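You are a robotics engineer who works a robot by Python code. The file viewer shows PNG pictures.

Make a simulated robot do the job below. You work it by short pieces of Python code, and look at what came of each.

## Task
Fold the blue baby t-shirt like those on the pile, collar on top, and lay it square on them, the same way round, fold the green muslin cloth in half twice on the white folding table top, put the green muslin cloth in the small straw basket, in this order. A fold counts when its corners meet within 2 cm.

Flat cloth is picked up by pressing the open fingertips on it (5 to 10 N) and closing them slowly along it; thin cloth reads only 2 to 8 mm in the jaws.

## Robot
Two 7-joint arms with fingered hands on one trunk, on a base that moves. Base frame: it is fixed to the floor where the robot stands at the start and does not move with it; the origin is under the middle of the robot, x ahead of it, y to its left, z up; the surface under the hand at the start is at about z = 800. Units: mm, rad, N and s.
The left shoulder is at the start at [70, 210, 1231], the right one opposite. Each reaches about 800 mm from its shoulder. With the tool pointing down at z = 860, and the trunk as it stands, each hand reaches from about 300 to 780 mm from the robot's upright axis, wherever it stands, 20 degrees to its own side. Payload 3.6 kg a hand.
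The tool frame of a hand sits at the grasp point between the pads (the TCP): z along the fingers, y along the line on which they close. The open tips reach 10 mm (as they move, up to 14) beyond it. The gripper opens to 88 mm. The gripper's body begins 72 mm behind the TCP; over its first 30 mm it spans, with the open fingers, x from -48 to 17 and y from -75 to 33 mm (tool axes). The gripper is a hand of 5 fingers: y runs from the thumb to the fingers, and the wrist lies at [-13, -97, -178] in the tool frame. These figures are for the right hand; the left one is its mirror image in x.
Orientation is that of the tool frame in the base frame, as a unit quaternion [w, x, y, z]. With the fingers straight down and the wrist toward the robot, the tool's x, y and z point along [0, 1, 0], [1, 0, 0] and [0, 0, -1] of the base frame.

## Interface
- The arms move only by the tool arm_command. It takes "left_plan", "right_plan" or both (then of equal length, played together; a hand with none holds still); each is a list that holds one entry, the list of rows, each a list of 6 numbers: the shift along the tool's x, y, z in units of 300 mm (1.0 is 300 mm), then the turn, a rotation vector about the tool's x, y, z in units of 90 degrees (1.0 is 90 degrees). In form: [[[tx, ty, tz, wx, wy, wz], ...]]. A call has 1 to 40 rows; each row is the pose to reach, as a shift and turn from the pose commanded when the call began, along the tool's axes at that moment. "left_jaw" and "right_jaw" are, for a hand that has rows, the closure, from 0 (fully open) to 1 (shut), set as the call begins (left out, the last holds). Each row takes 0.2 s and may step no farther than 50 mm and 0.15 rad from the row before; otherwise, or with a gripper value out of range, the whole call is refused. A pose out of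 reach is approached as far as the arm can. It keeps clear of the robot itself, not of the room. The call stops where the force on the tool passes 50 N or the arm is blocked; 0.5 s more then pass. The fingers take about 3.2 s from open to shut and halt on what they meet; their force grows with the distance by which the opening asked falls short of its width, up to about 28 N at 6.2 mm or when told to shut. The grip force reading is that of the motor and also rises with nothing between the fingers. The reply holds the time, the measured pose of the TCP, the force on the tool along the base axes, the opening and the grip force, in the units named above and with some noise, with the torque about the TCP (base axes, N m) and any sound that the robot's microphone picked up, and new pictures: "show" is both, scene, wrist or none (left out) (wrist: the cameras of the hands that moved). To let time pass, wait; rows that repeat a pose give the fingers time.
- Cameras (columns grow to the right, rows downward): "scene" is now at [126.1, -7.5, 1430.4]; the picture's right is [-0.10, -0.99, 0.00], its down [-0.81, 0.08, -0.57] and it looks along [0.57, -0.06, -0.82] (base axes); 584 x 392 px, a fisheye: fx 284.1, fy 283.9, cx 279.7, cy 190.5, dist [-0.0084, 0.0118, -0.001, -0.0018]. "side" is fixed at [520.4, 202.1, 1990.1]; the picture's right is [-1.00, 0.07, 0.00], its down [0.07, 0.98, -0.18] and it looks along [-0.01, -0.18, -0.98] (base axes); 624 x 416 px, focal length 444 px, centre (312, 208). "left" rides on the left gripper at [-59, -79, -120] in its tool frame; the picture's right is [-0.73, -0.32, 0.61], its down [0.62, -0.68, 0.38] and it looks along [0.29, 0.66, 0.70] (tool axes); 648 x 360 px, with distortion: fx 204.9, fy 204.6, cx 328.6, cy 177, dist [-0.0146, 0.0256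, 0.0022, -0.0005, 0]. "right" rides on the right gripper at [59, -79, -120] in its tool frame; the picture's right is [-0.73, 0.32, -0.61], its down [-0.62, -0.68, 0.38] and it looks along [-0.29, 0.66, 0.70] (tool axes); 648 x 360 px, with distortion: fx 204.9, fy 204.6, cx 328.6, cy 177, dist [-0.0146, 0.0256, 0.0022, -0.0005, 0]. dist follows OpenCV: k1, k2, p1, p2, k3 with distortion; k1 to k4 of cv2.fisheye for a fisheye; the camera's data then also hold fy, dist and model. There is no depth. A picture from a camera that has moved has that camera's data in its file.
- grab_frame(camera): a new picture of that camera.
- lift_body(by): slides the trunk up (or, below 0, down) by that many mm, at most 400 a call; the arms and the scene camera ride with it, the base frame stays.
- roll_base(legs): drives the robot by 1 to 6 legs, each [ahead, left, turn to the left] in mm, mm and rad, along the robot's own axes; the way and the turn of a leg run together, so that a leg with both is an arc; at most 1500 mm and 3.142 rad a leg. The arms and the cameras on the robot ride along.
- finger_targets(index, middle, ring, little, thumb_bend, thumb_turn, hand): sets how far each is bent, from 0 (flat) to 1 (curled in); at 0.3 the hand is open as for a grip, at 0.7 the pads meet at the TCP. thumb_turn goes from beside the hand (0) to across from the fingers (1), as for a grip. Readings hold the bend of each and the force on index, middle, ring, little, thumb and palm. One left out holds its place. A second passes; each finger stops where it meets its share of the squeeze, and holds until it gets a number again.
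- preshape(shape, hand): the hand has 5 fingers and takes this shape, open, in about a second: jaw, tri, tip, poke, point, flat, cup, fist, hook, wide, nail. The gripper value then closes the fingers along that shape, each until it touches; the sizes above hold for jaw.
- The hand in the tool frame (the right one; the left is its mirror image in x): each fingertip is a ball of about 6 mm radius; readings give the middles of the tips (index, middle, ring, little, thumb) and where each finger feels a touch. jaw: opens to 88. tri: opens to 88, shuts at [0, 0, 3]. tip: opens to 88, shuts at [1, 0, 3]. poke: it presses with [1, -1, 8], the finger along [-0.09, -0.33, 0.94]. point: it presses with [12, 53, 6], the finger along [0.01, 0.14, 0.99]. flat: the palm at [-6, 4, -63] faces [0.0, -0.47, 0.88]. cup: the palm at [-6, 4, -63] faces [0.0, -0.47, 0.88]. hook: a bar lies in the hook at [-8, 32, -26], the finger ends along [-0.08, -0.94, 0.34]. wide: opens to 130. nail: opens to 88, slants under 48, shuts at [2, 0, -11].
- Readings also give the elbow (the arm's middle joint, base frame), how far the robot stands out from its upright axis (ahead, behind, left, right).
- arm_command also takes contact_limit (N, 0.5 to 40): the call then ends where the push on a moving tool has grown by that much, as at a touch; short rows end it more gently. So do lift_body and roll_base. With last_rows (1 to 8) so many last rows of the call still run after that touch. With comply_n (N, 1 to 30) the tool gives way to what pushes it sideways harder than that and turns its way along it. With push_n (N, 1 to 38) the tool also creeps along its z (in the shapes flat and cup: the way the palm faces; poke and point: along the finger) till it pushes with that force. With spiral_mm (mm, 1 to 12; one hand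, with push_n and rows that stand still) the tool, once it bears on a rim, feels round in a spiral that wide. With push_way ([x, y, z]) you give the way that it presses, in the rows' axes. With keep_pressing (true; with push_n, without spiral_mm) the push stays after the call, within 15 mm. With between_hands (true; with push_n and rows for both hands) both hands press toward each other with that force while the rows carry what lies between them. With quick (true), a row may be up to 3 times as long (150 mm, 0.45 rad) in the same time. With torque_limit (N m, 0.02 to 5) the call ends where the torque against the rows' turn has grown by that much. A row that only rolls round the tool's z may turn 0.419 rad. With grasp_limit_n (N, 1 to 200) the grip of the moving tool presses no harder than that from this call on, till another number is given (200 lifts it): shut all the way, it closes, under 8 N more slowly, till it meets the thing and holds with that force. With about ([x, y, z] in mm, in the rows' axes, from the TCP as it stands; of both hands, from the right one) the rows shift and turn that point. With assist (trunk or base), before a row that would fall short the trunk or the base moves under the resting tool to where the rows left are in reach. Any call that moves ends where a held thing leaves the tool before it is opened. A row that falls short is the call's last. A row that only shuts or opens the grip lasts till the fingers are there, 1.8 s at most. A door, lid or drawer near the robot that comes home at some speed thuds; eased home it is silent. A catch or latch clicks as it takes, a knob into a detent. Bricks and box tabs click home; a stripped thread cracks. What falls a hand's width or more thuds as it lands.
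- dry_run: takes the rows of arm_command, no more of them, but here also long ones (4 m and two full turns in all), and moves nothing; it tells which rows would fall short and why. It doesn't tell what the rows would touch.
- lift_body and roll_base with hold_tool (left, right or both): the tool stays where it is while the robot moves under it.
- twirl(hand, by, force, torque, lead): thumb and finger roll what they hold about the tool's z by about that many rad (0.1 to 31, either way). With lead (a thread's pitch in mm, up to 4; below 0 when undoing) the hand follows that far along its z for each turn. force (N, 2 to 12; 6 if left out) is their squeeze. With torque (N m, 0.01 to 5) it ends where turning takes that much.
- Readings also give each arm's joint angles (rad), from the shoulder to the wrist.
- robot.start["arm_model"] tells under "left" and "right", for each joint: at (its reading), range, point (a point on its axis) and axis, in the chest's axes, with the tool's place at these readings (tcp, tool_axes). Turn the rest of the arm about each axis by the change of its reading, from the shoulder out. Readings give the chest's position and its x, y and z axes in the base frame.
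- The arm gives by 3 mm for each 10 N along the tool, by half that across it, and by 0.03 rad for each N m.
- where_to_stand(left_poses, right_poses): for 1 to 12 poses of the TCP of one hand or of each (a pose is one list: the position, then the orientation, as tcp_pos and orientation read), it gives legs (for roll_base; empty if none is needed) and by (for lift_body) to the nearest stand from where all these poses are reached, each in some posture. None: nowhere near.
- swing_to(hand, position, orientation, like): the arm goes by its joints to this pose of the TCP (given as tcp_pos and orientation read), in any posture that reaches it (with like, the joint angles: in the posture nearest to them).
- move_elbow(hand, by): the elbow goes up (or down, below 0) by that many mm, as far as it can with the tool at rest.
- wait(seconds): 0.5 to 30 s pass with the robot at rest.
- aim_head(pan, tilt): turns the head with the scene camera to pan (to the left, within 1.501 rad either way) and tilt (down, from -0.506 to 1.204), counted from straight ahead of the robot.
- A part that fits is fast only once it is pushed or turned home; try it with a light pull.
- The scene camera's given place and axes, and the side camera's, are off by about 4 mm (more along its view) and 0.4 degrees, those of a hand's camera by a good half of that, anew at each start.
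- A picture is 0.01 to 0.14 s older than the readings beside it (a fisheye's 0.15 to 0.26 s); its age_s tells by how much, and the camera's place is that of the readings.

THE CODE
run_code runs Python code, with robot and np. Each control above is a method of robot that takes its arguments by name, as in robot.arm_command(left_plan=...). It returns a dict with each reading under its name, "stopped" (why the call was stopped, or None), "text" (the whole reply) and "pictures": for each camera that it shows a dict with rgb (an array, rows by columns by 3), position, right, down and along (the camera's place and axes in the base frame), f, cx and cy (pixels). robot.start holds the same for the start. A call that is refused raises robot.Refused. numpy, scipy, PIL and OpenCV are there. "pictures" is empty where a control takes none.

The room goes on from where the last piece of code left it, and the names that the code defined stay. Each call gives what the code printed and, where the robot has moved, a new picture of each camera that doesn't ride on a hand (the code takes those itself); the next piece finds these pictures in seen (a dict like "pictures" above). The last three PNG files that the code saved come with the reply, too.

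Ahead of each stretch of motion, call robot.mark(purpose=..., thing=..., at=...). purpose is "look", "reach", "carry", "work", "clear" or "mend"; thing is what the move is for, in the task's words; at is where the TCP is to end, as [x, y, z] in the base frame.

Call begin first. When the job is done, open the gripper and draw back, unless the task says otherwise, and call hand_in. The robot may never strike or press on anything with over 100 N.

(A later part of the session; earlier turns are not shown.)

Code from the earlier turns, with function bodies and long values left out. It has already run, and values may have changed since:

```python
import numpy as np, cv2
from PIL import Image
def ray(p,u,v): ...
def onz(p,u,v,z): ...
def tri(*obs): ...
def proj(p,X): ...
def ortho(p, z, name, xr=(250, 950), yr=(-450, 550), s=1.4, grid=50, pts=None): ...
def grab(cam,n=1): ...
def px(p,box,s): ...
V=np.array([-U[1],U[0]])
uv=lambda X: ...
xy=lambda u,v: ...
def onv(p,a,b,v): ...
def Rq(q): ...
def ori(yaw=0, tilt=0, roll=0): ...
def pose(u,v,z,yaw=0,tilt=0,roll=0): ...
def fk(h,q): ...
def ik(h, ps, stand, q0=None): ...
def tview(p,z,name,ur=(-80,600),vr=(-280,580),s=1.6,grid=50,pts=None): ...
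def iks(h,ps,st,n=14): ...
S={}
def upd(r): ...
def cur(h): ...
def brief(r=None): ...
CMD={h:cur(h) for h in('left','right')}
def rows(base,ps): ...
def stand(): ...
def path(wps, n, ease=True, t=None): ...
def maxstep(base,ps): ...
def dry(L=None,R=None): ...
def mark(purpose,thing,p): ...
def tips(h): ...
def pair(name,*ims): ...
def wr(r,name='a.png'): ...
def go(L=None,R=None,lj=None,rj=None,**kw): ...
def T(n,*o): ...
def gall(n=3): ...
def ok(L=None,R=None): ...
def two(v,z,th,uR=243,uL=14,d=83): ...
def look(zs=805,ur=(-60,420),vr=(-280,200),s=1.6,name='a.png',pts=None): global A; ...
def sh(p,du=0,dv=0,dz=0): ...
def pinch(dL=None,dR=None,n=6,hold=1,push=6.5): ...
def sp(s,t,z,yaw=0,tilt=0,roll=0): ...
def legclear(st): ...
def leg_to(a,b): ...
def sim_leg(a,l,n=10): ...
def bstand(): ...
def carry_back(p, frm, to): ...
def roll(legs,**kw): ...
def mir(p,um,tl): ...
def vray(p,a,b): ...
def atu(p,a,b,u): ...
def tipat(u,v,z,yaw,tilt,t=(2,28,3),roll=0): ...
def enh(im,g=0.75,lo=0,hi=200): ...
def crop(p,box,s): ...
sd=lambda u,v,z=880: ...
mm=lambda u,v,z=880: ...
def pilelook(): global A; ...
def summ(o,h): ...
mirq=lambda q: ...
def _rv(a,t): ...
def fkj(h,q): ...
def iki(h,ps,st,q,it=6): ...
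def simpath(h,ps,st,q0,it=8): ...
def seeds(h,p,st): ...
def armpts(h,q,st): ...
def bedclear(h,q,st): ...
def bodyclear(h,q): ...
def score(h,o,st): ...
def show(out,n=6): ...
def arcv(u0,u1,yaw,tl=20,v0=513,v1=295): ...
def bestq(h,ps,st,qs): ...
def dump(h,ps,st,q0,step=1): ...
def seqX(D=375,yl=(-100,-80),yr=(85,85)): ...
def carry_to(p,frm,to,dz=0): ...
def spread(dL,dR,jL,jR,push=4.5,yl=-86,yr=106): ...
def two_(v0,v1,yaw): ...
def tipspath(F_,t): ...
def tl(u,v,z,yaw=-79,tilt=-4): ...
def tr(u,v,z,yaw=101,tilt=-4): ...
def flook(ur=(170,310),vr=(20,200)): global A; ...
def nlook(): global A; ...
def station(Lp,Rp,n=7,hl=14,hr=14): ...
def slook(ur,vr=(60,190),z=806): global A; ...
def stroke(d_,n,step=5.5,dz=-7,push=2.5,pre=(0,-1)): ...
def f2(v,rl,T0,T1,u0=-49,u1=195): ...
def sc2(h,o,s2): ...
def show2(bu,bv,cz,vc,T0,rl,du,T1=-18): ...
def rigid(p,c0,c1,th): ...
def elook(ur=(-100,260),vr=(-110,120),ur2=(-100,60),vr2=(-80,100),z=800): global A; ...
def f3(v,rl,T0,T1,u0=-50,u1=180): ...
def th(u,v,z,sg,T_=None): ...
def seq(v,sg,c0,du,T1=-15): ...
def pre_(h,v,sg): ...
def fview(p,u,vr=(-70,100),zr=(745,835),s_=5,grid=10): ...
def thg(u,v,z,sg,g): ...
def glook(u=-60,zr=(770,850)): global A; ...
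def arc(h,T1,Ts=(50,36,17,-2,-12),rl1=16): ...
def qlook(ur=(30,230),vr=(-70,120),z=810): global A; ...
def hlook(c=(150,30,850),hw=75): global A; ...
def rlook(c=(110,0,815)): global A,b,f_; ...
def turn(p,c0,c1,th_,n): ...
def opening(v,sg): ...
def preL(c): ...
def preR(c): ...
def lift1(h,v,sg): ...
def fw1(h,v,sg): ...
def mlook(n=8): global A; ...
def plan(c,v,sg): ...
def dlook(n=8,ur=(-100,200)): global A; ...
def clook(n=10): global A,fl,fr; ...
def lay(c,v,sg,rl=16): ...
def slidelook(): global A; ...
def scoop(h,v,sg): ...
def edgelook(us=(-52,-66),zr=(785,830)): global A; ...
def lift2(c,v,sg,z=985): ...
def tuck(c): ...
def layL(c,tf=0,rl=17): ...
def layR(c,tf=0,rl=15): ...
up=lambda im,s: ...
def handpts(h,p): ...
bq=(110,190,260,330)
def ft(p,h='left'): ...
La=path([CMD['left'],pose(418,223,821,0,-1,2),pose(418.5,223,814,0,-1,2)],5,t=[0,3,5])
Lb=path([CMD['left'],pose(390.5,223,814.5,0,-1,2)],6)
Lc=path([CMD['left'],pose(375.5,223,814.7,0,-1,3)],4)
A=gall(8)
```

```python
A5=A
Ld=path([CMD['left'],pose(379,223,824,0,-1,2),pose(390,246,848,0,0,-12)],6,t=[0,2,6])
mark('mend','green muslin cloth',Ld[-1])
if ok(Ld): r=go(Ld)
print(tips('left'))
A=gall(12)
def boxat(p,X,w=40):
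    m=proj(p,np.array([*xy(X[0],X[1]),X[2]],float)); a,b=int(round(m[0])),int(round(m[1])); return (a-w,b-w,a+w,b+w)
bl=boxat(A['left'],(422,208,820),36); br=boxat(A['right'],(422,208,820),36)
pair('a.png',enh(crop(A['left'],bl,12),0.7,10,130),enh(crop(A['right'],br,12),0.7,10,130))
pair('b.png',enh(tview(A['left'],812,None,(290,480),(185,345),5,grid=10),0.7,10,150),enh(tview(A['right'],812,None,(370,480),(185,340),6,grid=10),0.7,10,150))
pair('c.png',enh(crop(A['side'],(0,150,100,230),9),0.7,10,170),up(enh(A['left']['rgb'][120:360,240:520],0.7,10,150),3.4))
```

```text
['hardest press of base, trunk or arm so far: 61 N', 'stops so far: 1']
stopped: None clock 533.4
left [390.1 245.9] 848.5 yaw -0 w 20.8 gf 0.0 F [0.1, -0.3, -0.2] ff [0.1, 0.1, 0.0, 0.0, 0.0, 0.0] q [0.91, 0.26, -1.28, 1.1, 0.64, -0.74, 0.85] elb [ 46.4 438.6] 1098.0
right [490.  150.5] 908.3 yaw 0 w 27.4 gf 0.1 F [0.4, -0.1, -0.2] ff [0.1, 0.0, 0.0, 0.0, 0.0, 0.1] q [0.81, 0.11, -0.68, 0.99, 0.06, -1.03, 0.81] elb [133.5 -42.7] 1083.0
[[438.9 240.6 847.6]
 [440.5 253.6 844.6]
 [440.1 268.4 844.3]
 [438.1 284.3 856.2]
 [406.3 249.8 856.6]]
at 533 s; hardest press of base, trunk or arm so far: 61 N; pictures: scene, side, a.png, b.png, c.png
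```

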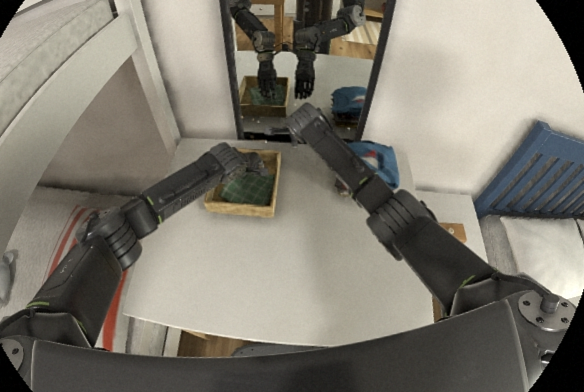

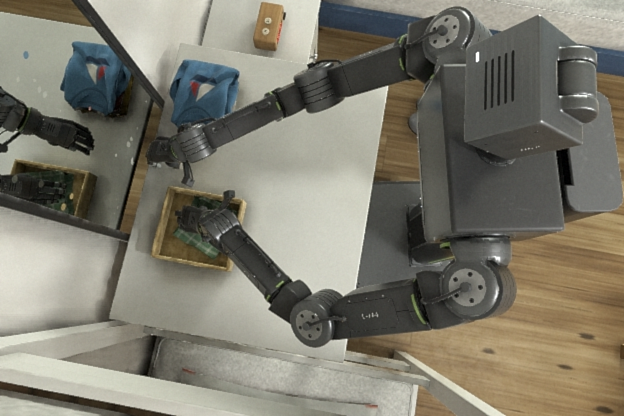

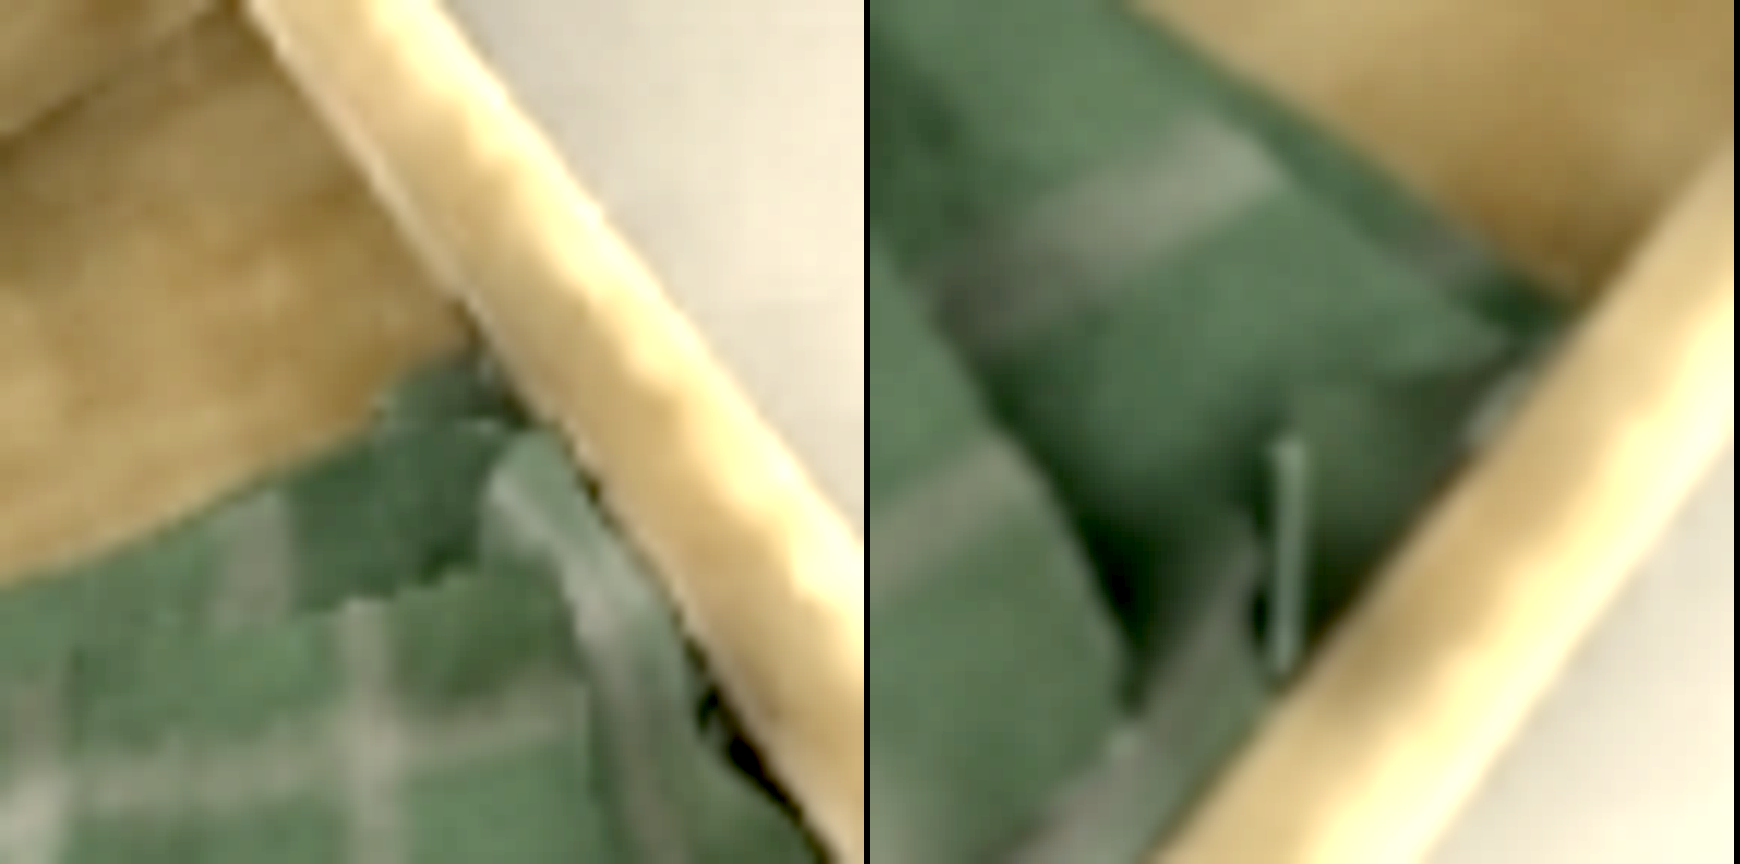

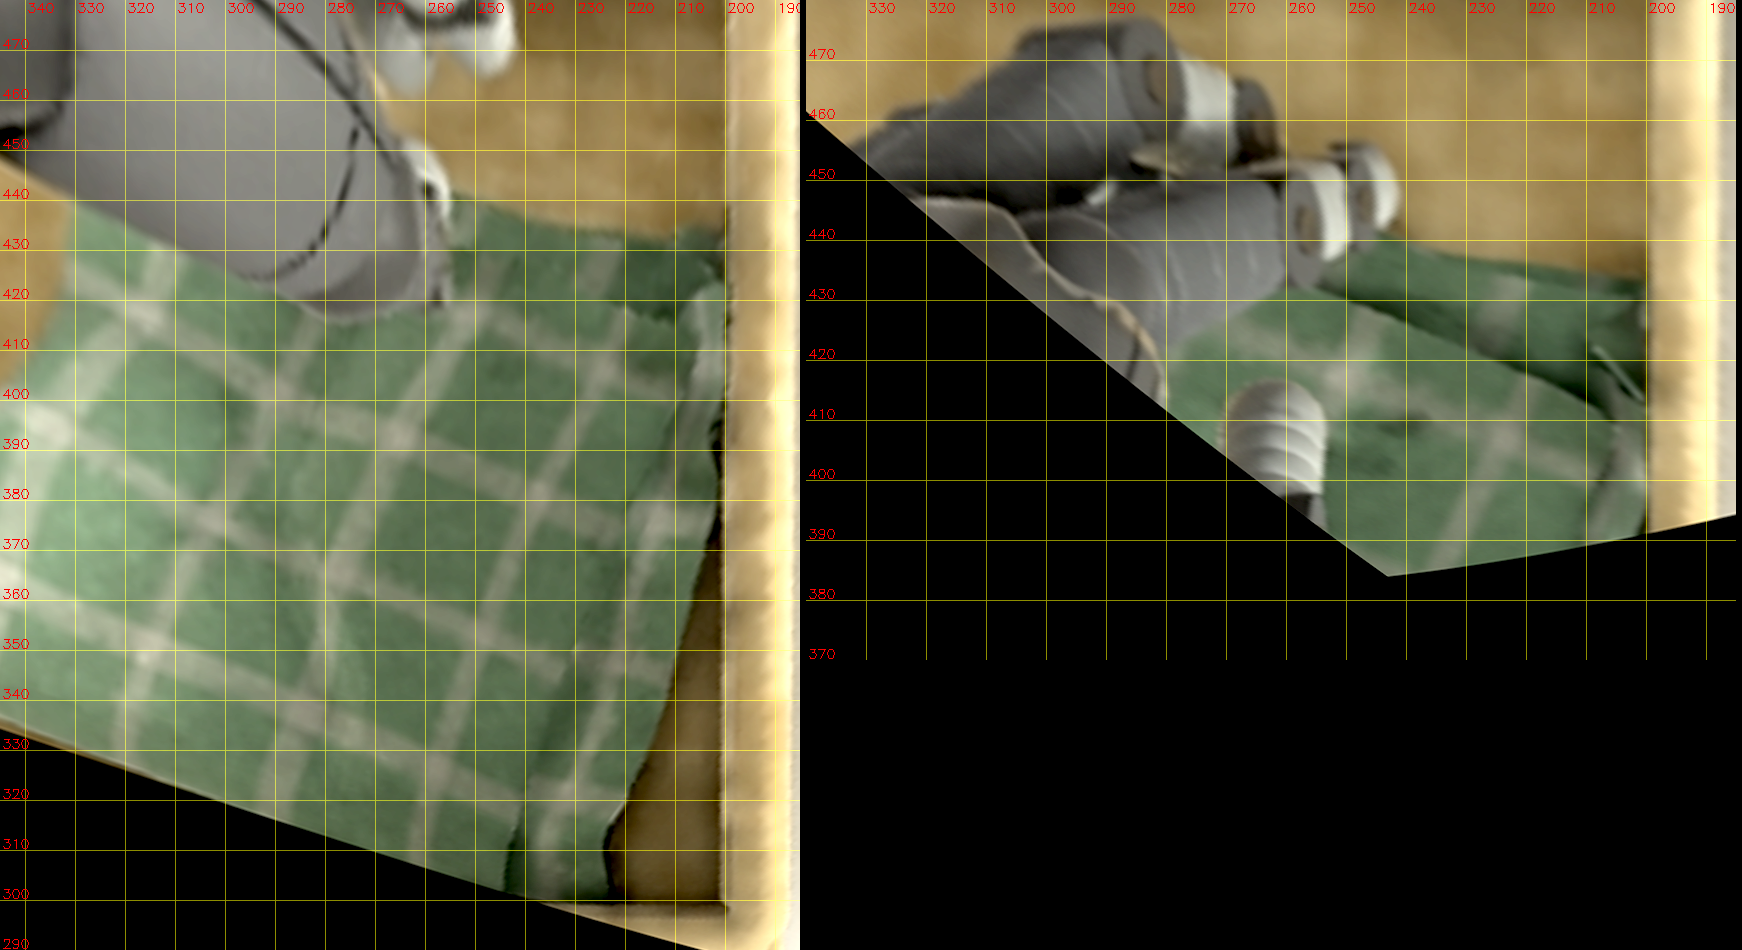

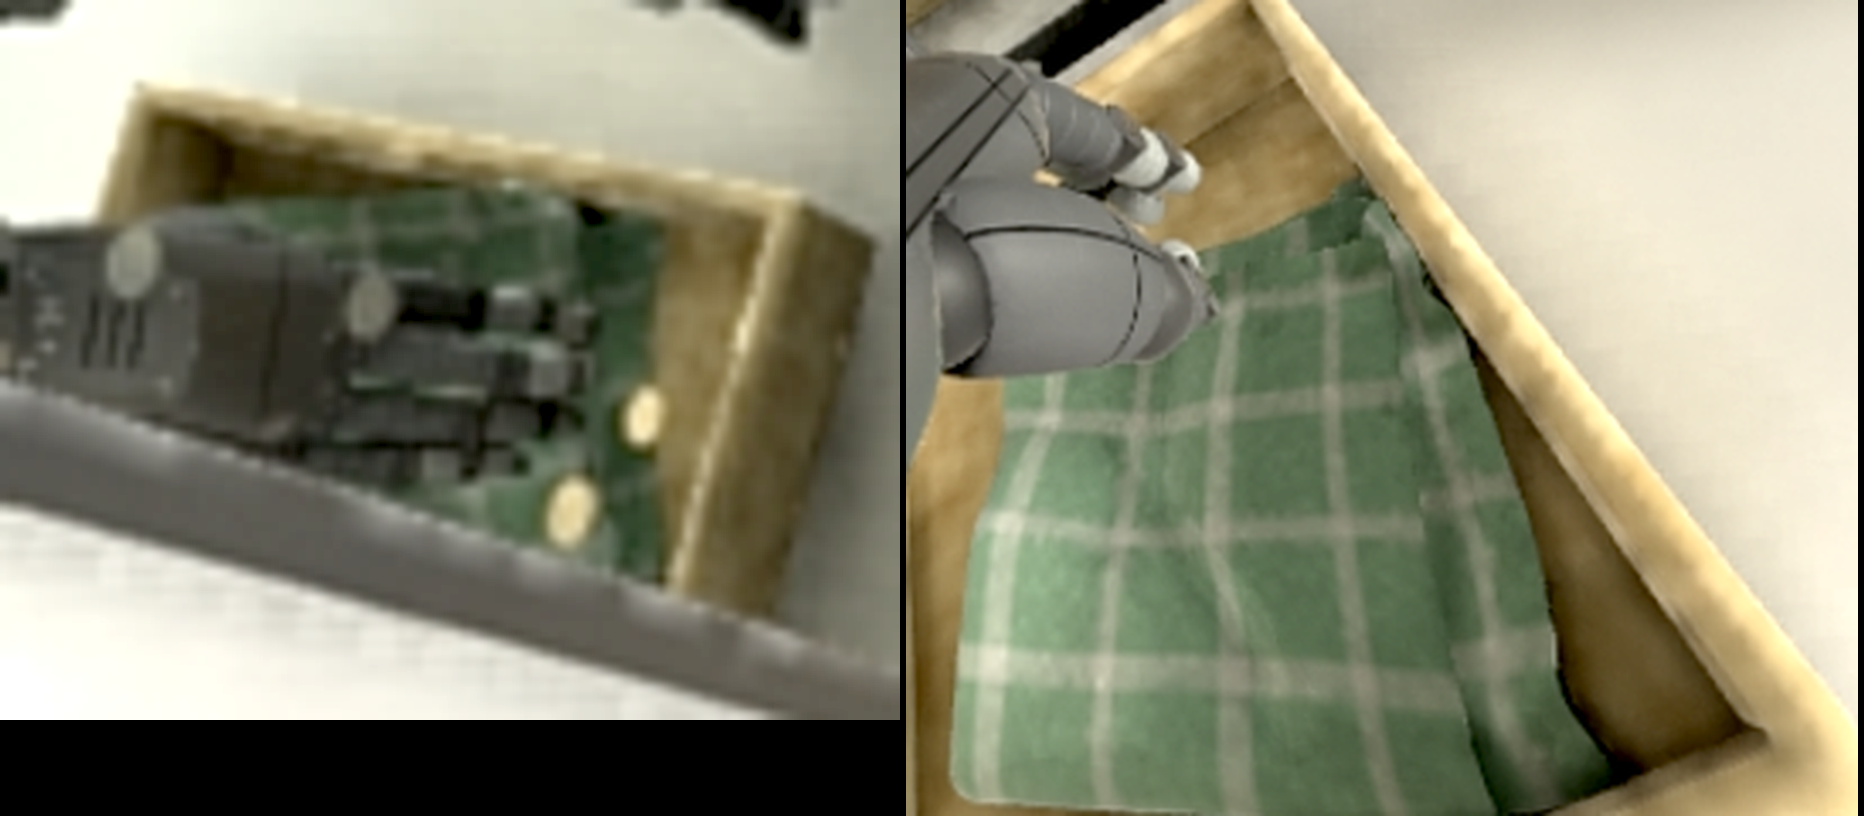

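```python
l=px(A['left'],bl,12); r_=px(A['right'],br,12)
P2=T('P2',l(380,425),r_(420,440))
T('P2 back',l(530,425),r_(415,665))
P4=T('P4',l(550,560),r_(260,690))
T('P3b',l(495,470),r_(370,530))
T('l4 s1 edge',l(362,600),r_(130,450))
T('l2 s1 edge',l(260,500),r_(375,140))
T('l1 front',l(400,380),r_(690,300))
for (a,b) in [(462,312),(555,430),(380,425),(550,560)]:
    o,d=ray(*l(a,b)); print((a,b),[(z,uv(o+d*(z-o[2])/d[2]).round(0).tolist()) for z in (808,815,822,829,836)])
def epi(ptsL,imR,sc):
    im=imR.copy()
    for (a,b),c in zip(ptsL,[(255,0,0),(255,255,0),(0,0,255),(255,0,255),(0,255,255)]):
        o,d=ray(*l(a,b))
        for z in range(806,848,4):
            X=o+d*(z-o[2])/d[2]; m=proj(A['right'],X); q=(int((m[0]-br[0]+.5)*sc),int((m[1]-br[1]+.5)*sc))
            cv2.circle(im,q,2,c,-1)
            if z%8==6: cv2.putText(im,str(z),(q[0]+4,q[1]),0,.4,c,1)
    return im
pair('a.png',enh(crop(A['left'],bl,12),0.6,15,110),epi([(462,312),(380,425),(555,430),(550,560),(495,470)],enh(crop(A['right'],br,12),0.6,15,110),12))
```

```text
P2 [420.7 209.5] 827.1 [1.2, 1.2]
P2 back [412.4 201.4] 828.9 [0.4, 0.4]
P4 [410.3 205.9] 815.5 [0.5, 0.5]
P3b [417.2 206.3] 819.5 [1.1, 1.1]
l4 s1 edge [417.1 219.7] 813.6 [0.5, 0.5]
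l2 s1 edge [434.6 222.6] 807.9 [0.1, 0.1]
l1 front [433.3 204.3] 813.7 [2.9, 2.9]
(462, 312) [(808, [440.0, 199.0]), (815, [435.0, 200.0]), (822, [430.0, 200.0]), (829, [424.0, 201.0]), (836, [419.0, 202.0])]
(555, 430) [(808, [425.0, 199.0]), (815, [420.0, 199.0]), (822, [416.0, 200.0]), (829, [411.0, 200.0]), (836, [406.0, 201.0])]
(380, 425) [(808, [435.0, 210.0]), (815, [430.0, 211.0]), (822, [424.0, 211.0]), (829, [419.0, 211.0]), (836, [414.0, 211.0])]
(550, 560) [(808, [415.0, 205.0]), (815, [410.0, 205.0]), (822, [406.0, 206.0]), (829, [402.0, 206.0]), (836, [398.0, 206.0])]
at 533 s; hardest press of base, trunk or arm so far: 61 N; pictures: a.png
```

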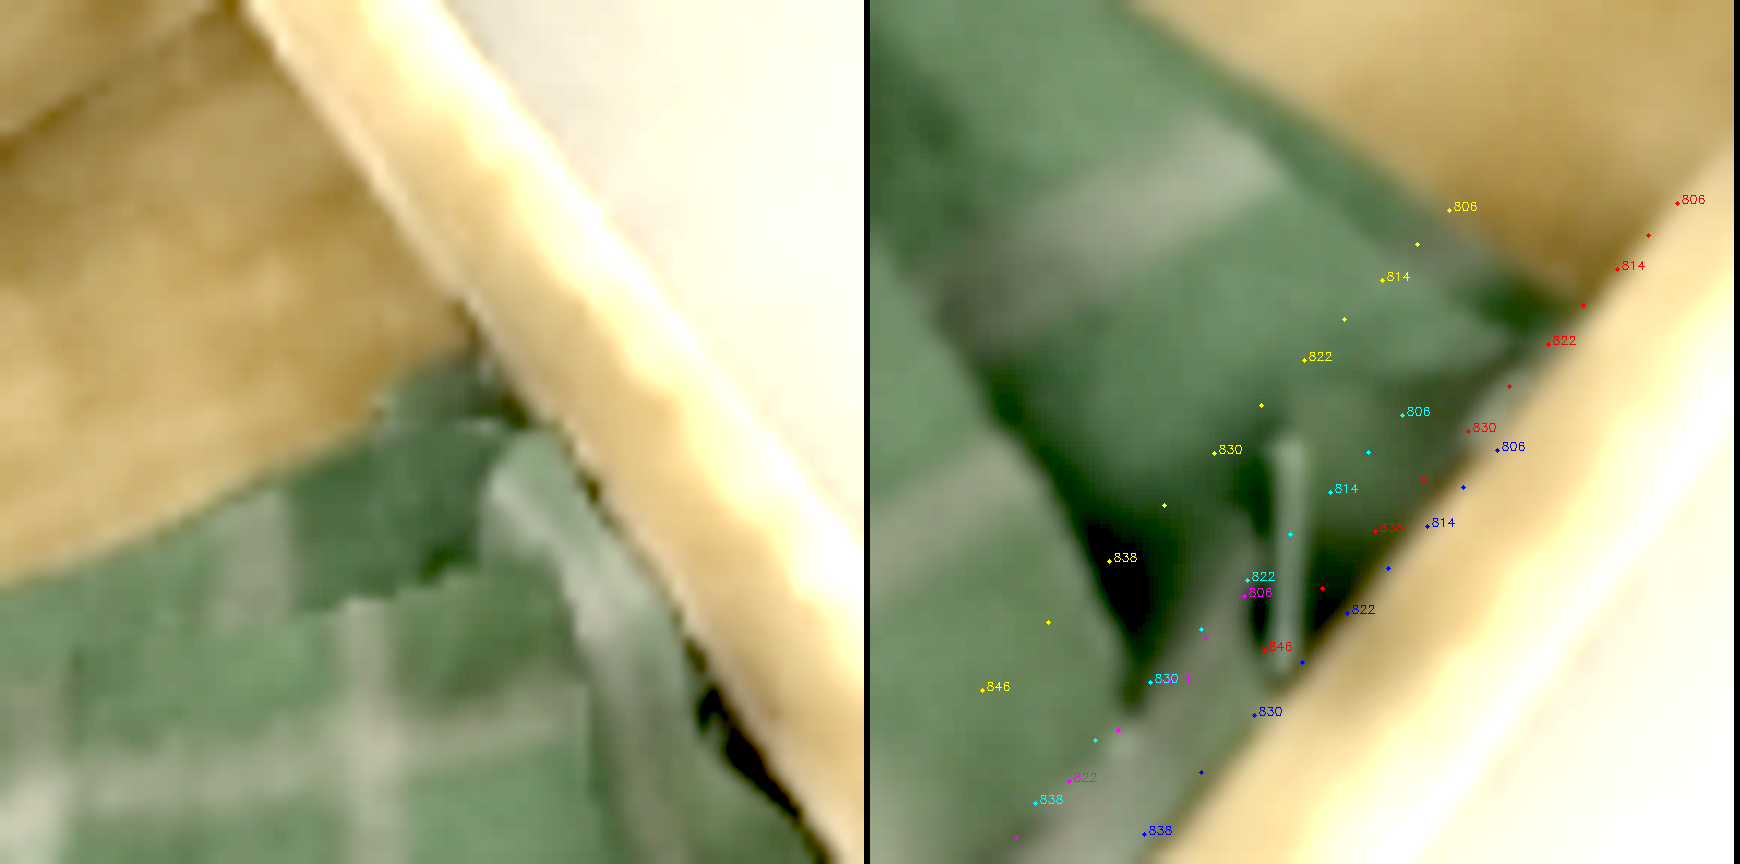

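```python
mark('mend','green muslin cloth',CMD['left'])
r=robot.preshape(shape='point',hand='left'); upd(r)
print(S['left_bend'],S['left_fingertips']); print(tips('left'))
A=gall(6)
Image.fromarray(up(enh(A['left']['rgb'],0.8,10,170),2.5)).save('a.png')
Image.fromarray(up(enh(A['right']['rgb'][130:360,0:330],0.8,10,170),4)).save('b.png')
```

```text
[0.26, 0.96, 0.97, 0.95, 0.95, 0.58] [[-12.2, 56.3, -3.0], [7.5, -7.6, -43.0], [20.7, -9.0, -48.4], [30.1, -8.9, -49.0], [-14.7, 27.9, -22.9]]
[[446.4 234.5 854. ]
 [382.5 262.3 889. ]
 [381.1 276.3 891.5]
 [381.2 285.6 890.1]
 [418.  236.3 874. ]]
at 535 s; hardest press of base, trunk or arm so far: 61 N; pictures: scene, side, a.png, b.png
```

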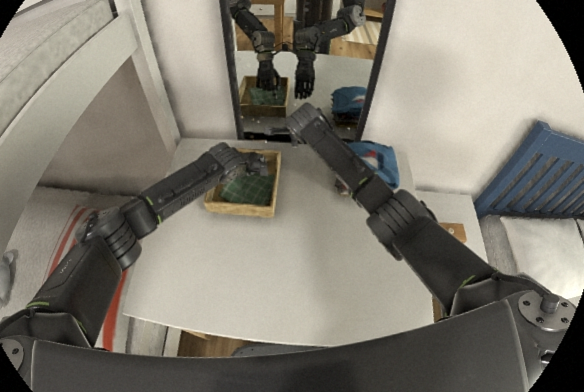

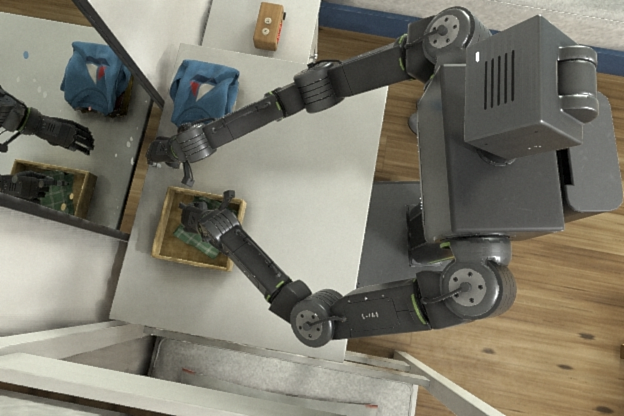

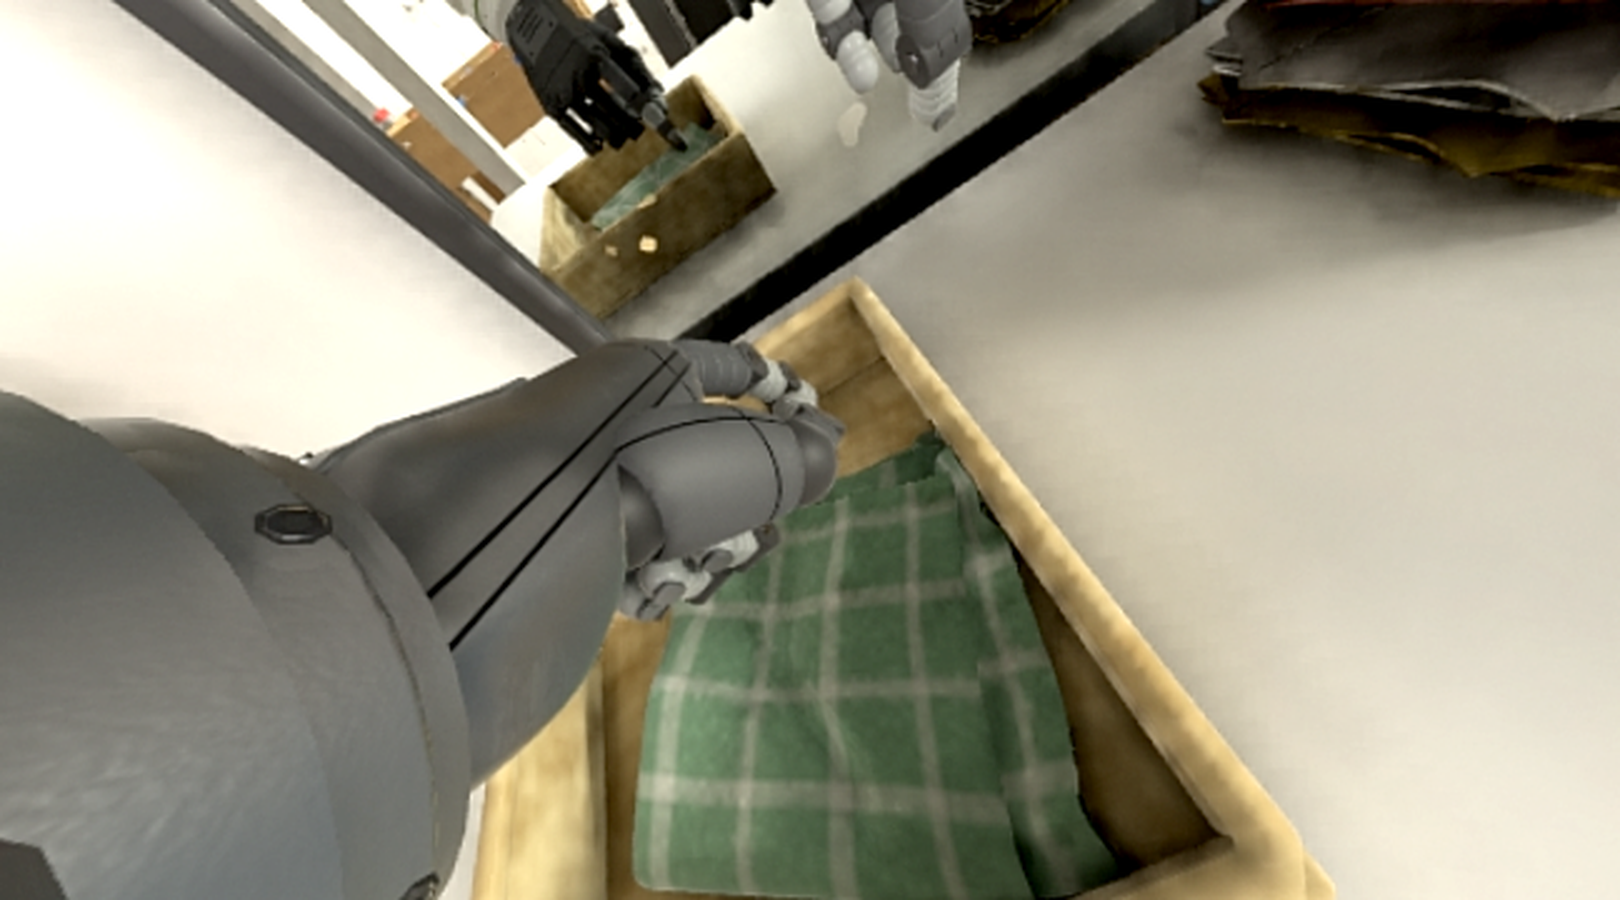

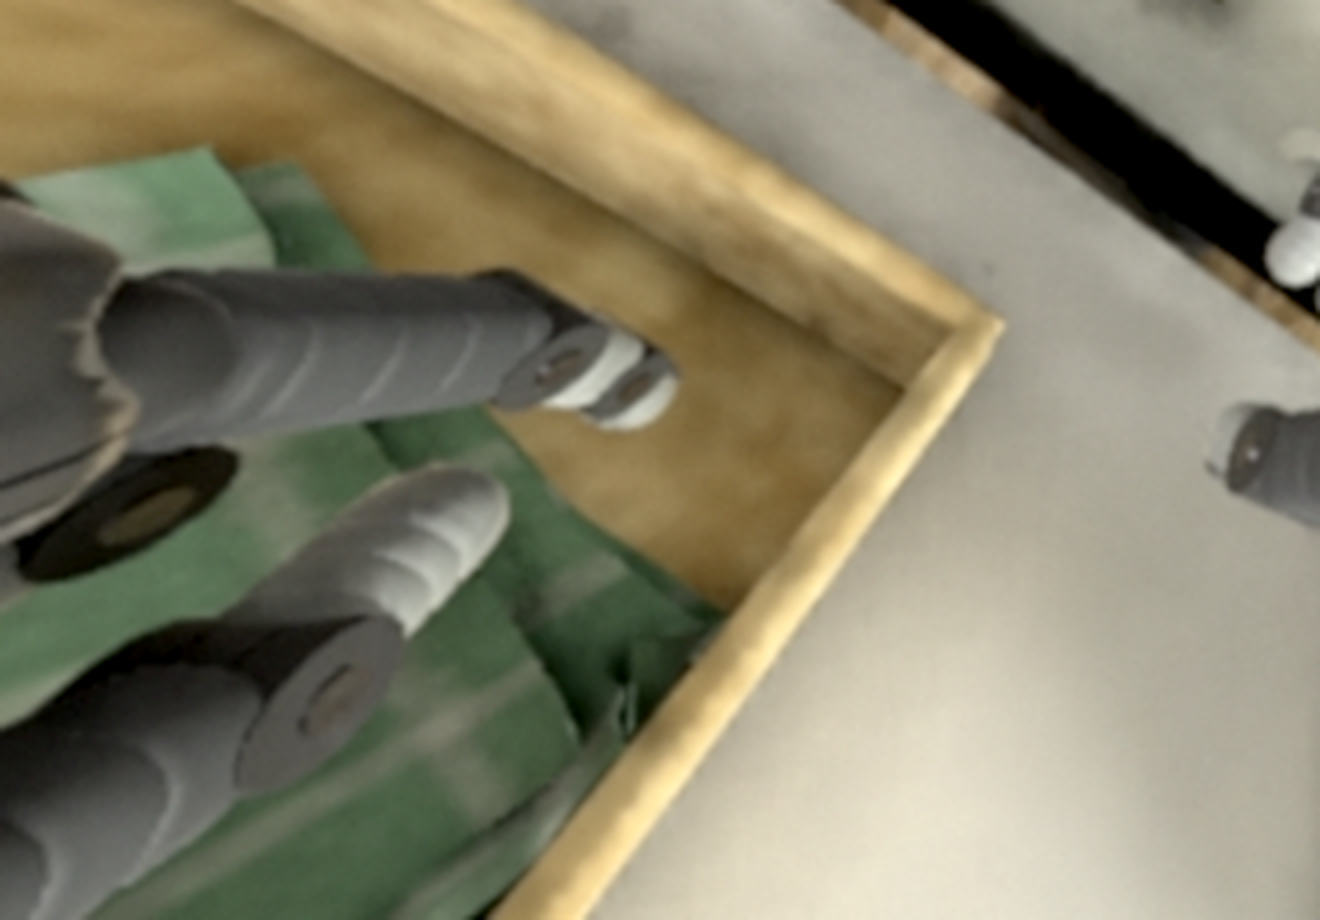

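```python
TI=np.array(S['left_fingertips'][0])
qL=S['left_joint angles']; st=(*bstand(),S['chest position'][2])
def fp(u,v,z,y=-28,t=-3,r=-10): return tipat(u,v,z,y,t,TI,r)
for (y,t,r) in [(-28,-3,-10),(-20,-3,-10),(-20,0,-8),(-28,3,-10)]:
    ps=path([CMD['left'],fp(450,211,830,y,t,r),fp(448,208,814,y,t,r),fp(420,209,818,y,t,r)],16)
    o=simpath('left',ps,st,qL); print((y,t,r),summ(o,'left'),np.round(score('left',o,st),2),np.round(o[11][0],2))
    p=ps[-1]; hp=handpts('left',p); print('  cam',uv(hp[0]).round(0),hp[0][2].round(0),'thumb',ft(p)[4],'min dist R',min(int(np.linalg.norm(handpts('left',p)[:,None]-handpts('right',CMD['right'])[None],axis=2).min()) for p in ps))
```

```text
(-28, -3, -10) err 6 marg 0.24(j4) elb v 324..428 z 1103..1138 u 48..86 [ -0.8  93.  129.6] [ 1.  -0.  -1.2  0.3  1.5 -0.7 -0.5]
  cam [294. 247.] 948.0 thumb [396.4 222.7 839.5] min dist R 94
(-20, -3, -10) err 0 marg 0.41(j2) elb v 360..428 z 1102..1116 u 48..72 [  0.   93.  128.5] [ 1.   0.  -1.2  0.5  1.3 -0.6 -0.2]
  cam [290. 229.] 948.0 thumb [394.7 219.3 839.5] min dist R 96
(-20, 0, -8) err 0 marg 0.46(j2) elb v 376..428 z 1099..1111 u 47..65 [  0.1  92.9 128.6] [ 0.9  0.1 -1.3  0.6  1.2 -0.6 -0.1]
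  cam [283. 227.] 940.0 thumb [393.4 219.  838.1] min dist R 98
(-28, 3, -10) err 0 marg 0.18(j4) elb v 337..428 z 1095..1120 u 47..77 [ -0.2  92.8 125.6] [ 1.  -0.  -1.1  0.4  1.6 -0.6 -0.7]
  cam [283. 253.] 934.0 thumb [394.5 223.7 836.5] min dist R 98
at 535 s; hardest press of base, trunk or arm so far: 61 N; pictures: none, as the robot has not moved
```

```python
def fp(u,v,z,y=-18,t=-2,r=-8): return tipat(u,v,z,y,t,TI,r)
Le=path([CMD['left'],fp(448,213,832),fp(446,209.5,816)],6,t=[0,4,6])
mark('mend','green muslin cloth',Le[-1])
if ok(Le): r=go(Le)
print(S['left_fingertips'][0],tips('left'))
A=gall(8)
bl=boxat(A['left'],(426,208,820),40); br=boxat(A['right'],(426,208,820),40)
pair('a.png',enh(crop(A['left'],bl,11),0.65,10,130),enh(crop(A['right'],br,11),0.65,10,130))
```

```text
['hardest press of base, trunk or arm so far: 61 N', 'stops so far: 1']
stopped: None clock 536.8
left [396.8 237.6] 813.4 yaw -18 w 0.0 gf 0.2 F [0.0, -0.4, -0.8] ff [0.0, 0.1, 0.0, 0.1, 0.1, 0.0] q [0.95, 0.11, -1.32, 0.74, 1.09, -0.6, 0.14] elb [ 65.4 395.9] 1105.0
right [489.9 150.3] 908.2 yaw 0 w 27.4 gf 0.1 F [0.4, -0.4, -0.1] ff [0.0, 0.0, 0.0, 0.0, 0.0, 0.1] q [0.81, 0.11, -0.68, 1.0, 0.06, -1.03, 0.81] elb [133.5 -42.7] 1083.0
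[-12.1, 52.7, -0.4] [[443.3 209.9 813.8]
 [396.9 253.2 860.3]
 [399.9 266.7 862.9]
 [402.  275.5 864.5]
 [418.9 219.6 837.7]]
at 537 s; hardest press of base, trunk or arm so far: 61 N; pictures: scene, side, a.png
```

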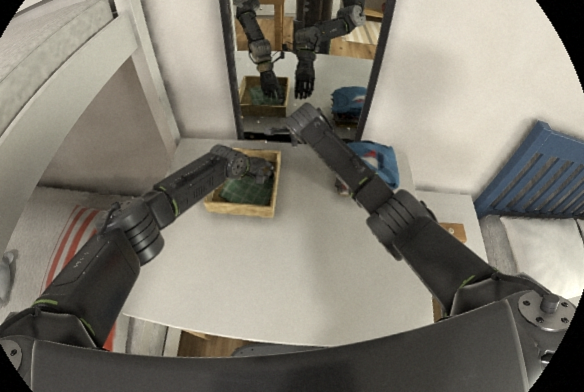

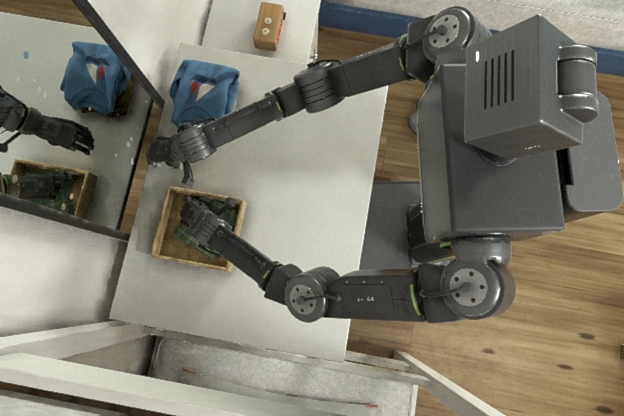

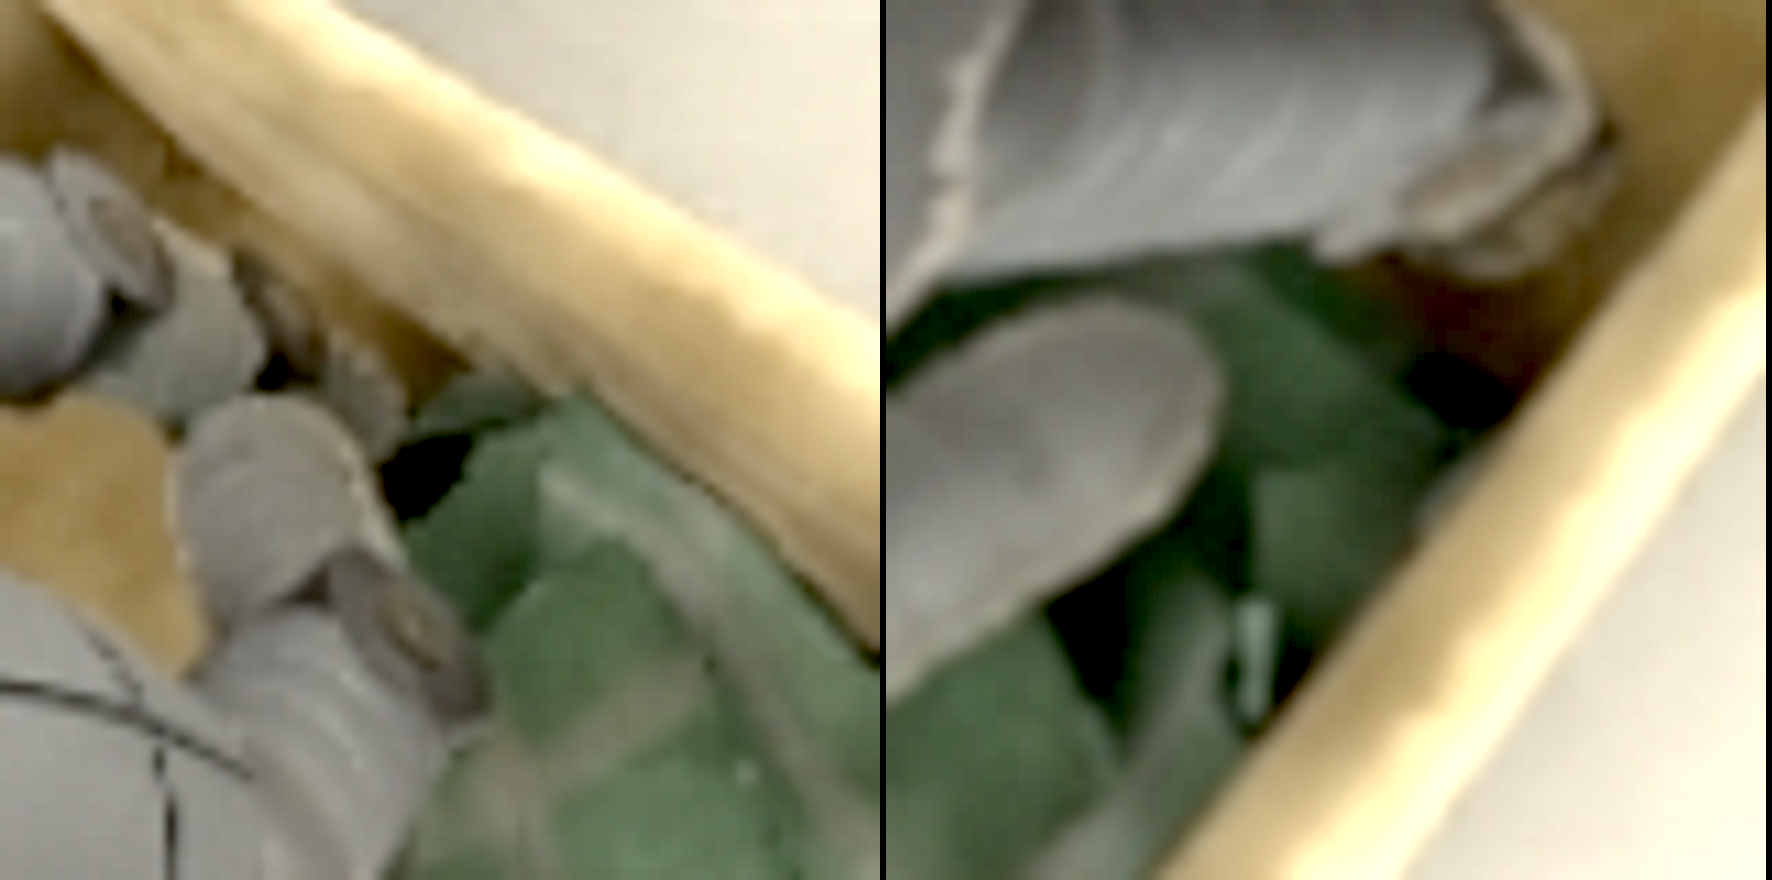

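```python
TI=np.array(S['left_fingertips'][0])
l=px(A['left'],bl,11); r_=px(A['right'],br,11)
def onv(o_,v):
    o,d=ray(*o_); t=(v-uv(o)[1])/(d[:2]@V); X=o+t*d; return np.array([*uv(X),X[2]]).round(1)
for n,a in [('P1',(470,368)),('P1 side',(555,400)),('P3',(580,392)),('P1 front',(410,430))]: print(n,[onv(l(*a),v).tolist() for v in (199.5,201,203,206,210)])
T('P4',l(620,535),r_(235,770))
T('P2',l(470,438),r_(375,605)); T('P2?',l(470,438),r_(365,470))
pair('a.png',enh(crop(A['left'],bl,11),0.6,10,110),epi([(470,368),(470,438),(580,392),(620,535),(410,430)],enh(crop(A['right'],br,11),0.55,8,100),11))
```

```text
P1 [[446.2, 199.5, 802.6], [436.9, 201.0, 812.4], [424.5, 203.0, 825.5], [406.0, 206.0, 845.1], [381.2, 210.0, 871.2]]
P1 side [[426.1, 199.5, 814.3], [418.2, 201.0, 823.3], [407.7, 203.0, 835.3], [391.9, 206.0, 853.3], [370.8, 210.0, 877.3]]
P3 [[416.9, 199.5, 823.3], [409.7, 201.0, 831.7], [400.0, 203.0, 842.8], [385.5, 206.0, 859.6], [366.1, 210.0, 881.9]]
P1 front [[517.4, 199.5, 728.3], [503.2, 201.0, 743.2], [484.2, 203.0, 763.2], [455.7, 206.0, 793.1], [417.7, 210.0, 833.0]]
P4 [409.7 205.2] 818.2 [0.1, 0.1]
P2 [417.6 206.2] 827.9 [1.2, 1.2]
P2? [422.8 208.7] 822.9 [2.0, 2.0]
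at 537 s; hardest press of base, trunk or arm so far: 61 N; pictures: a.png
```

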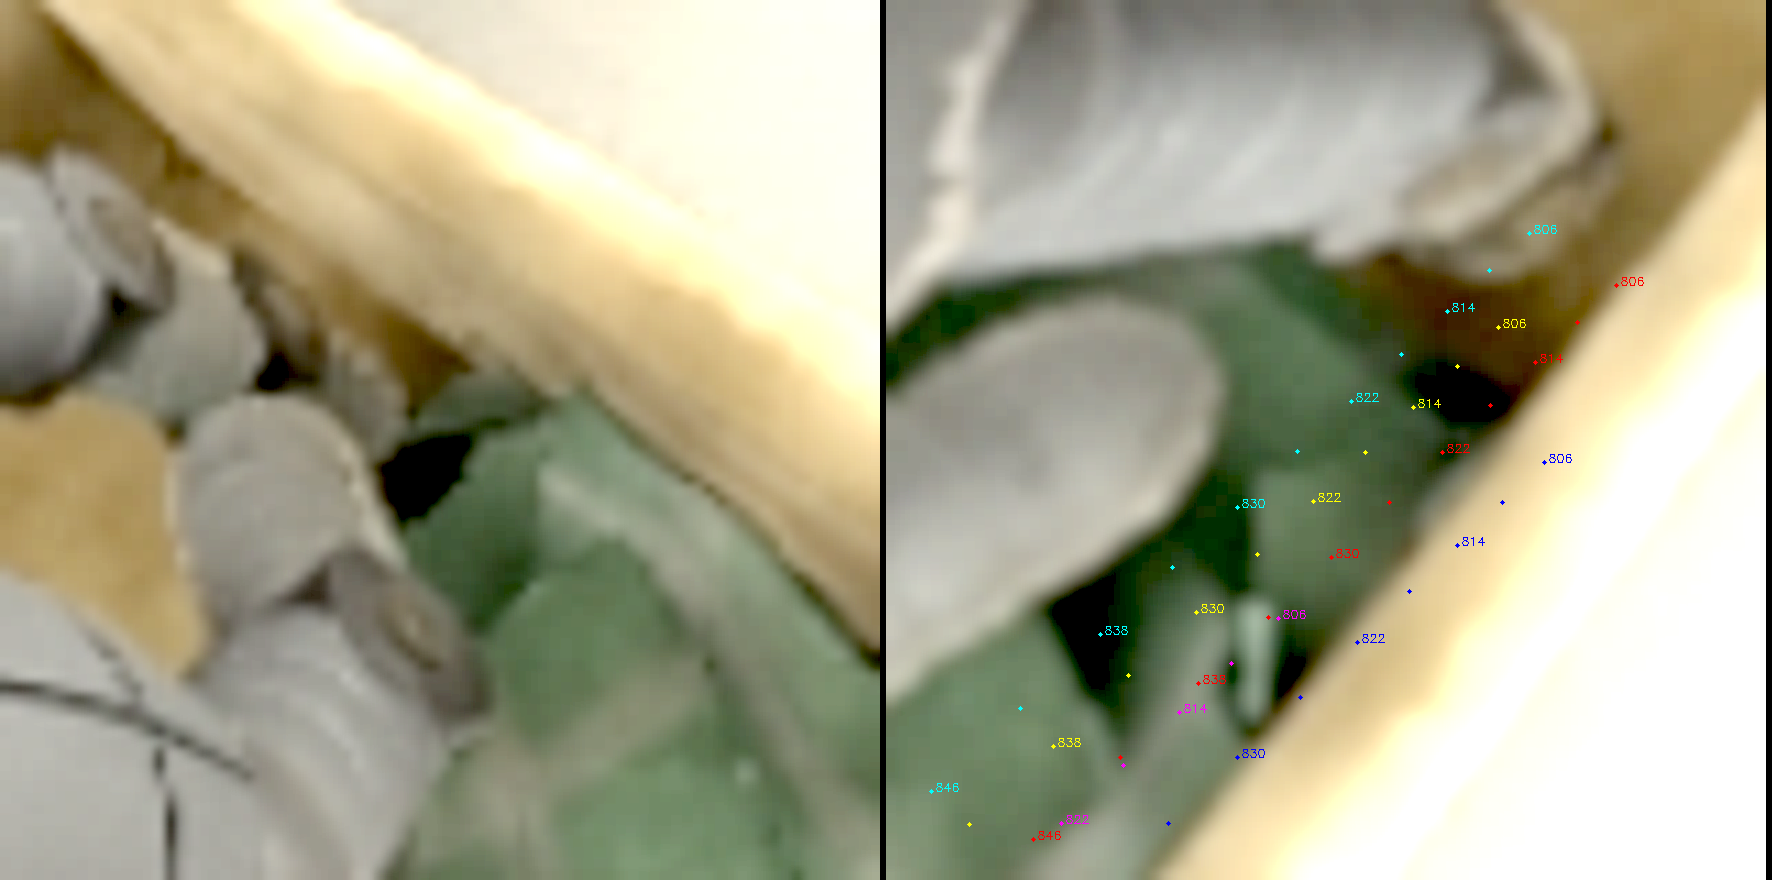

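```python
A6=A
Lf=[fp(441,207.6,813.3),fp(437,207,813.3),fp(432.5,207,814.3),fp(428,207,816.5)]
mark('mend','green muslin cloth',Lf[-1])
if ok(Lf): r=go(Lf)
print(tips('left'))
A=gall(8)
bl=boxat(A['left'],(420,208,820),40); br=boxat(A['right'],(420,208,820),40)
pair('a.png',enh(crop(A['left'],bl,11),0.6,10,120),enh(crop(A['right'],br,11),0.6,8,120))
pair('b.png',*[enh(tview(x['left'],812,None,(290,460),(185,345),5,grid=10),0.7,10,150) for x in (A6,A)])
```

```text
['hardest press of base, trunk or arm so far: 61 N', 'stops so far: 1']
stopped: None clock 538.0
left [382.  234.9] 815.9 yaw -18 w 0.0 gf 0.0 F [0.0, -0.7, -0.3] ff [0.0, 0.1, 0.0, 0.0, 0.0, 0.1] q [0.96, 0.18, -1.4, 0.88, 1.02, -0.6, 0.3] elb [ 59.3 416. ] 1105.0
right [489.9 150.4] 908.2 yaw 0 w 27.4 gf 0.1 F [0.3, -0.2, 0.0] ff [0.1, 0.1, 0.1, 0.0, 0.0, 0.1] q [0.81, 0.11, -0.68, 0.99, 0.06, -1.03, 0.81] elb [133.2 -41.8] 1084.0
[[428.5 207.2 816.3]
 [381.9 250.4 862.9]
 [385.  263.9 865.5]
 [387.1 272.7 867.1]
 [404.  216.9 840.3]]
at 538 s; hardest press of base, trunk or arm so far: 61 N; pictures: scene, side, a.png, b.png
```

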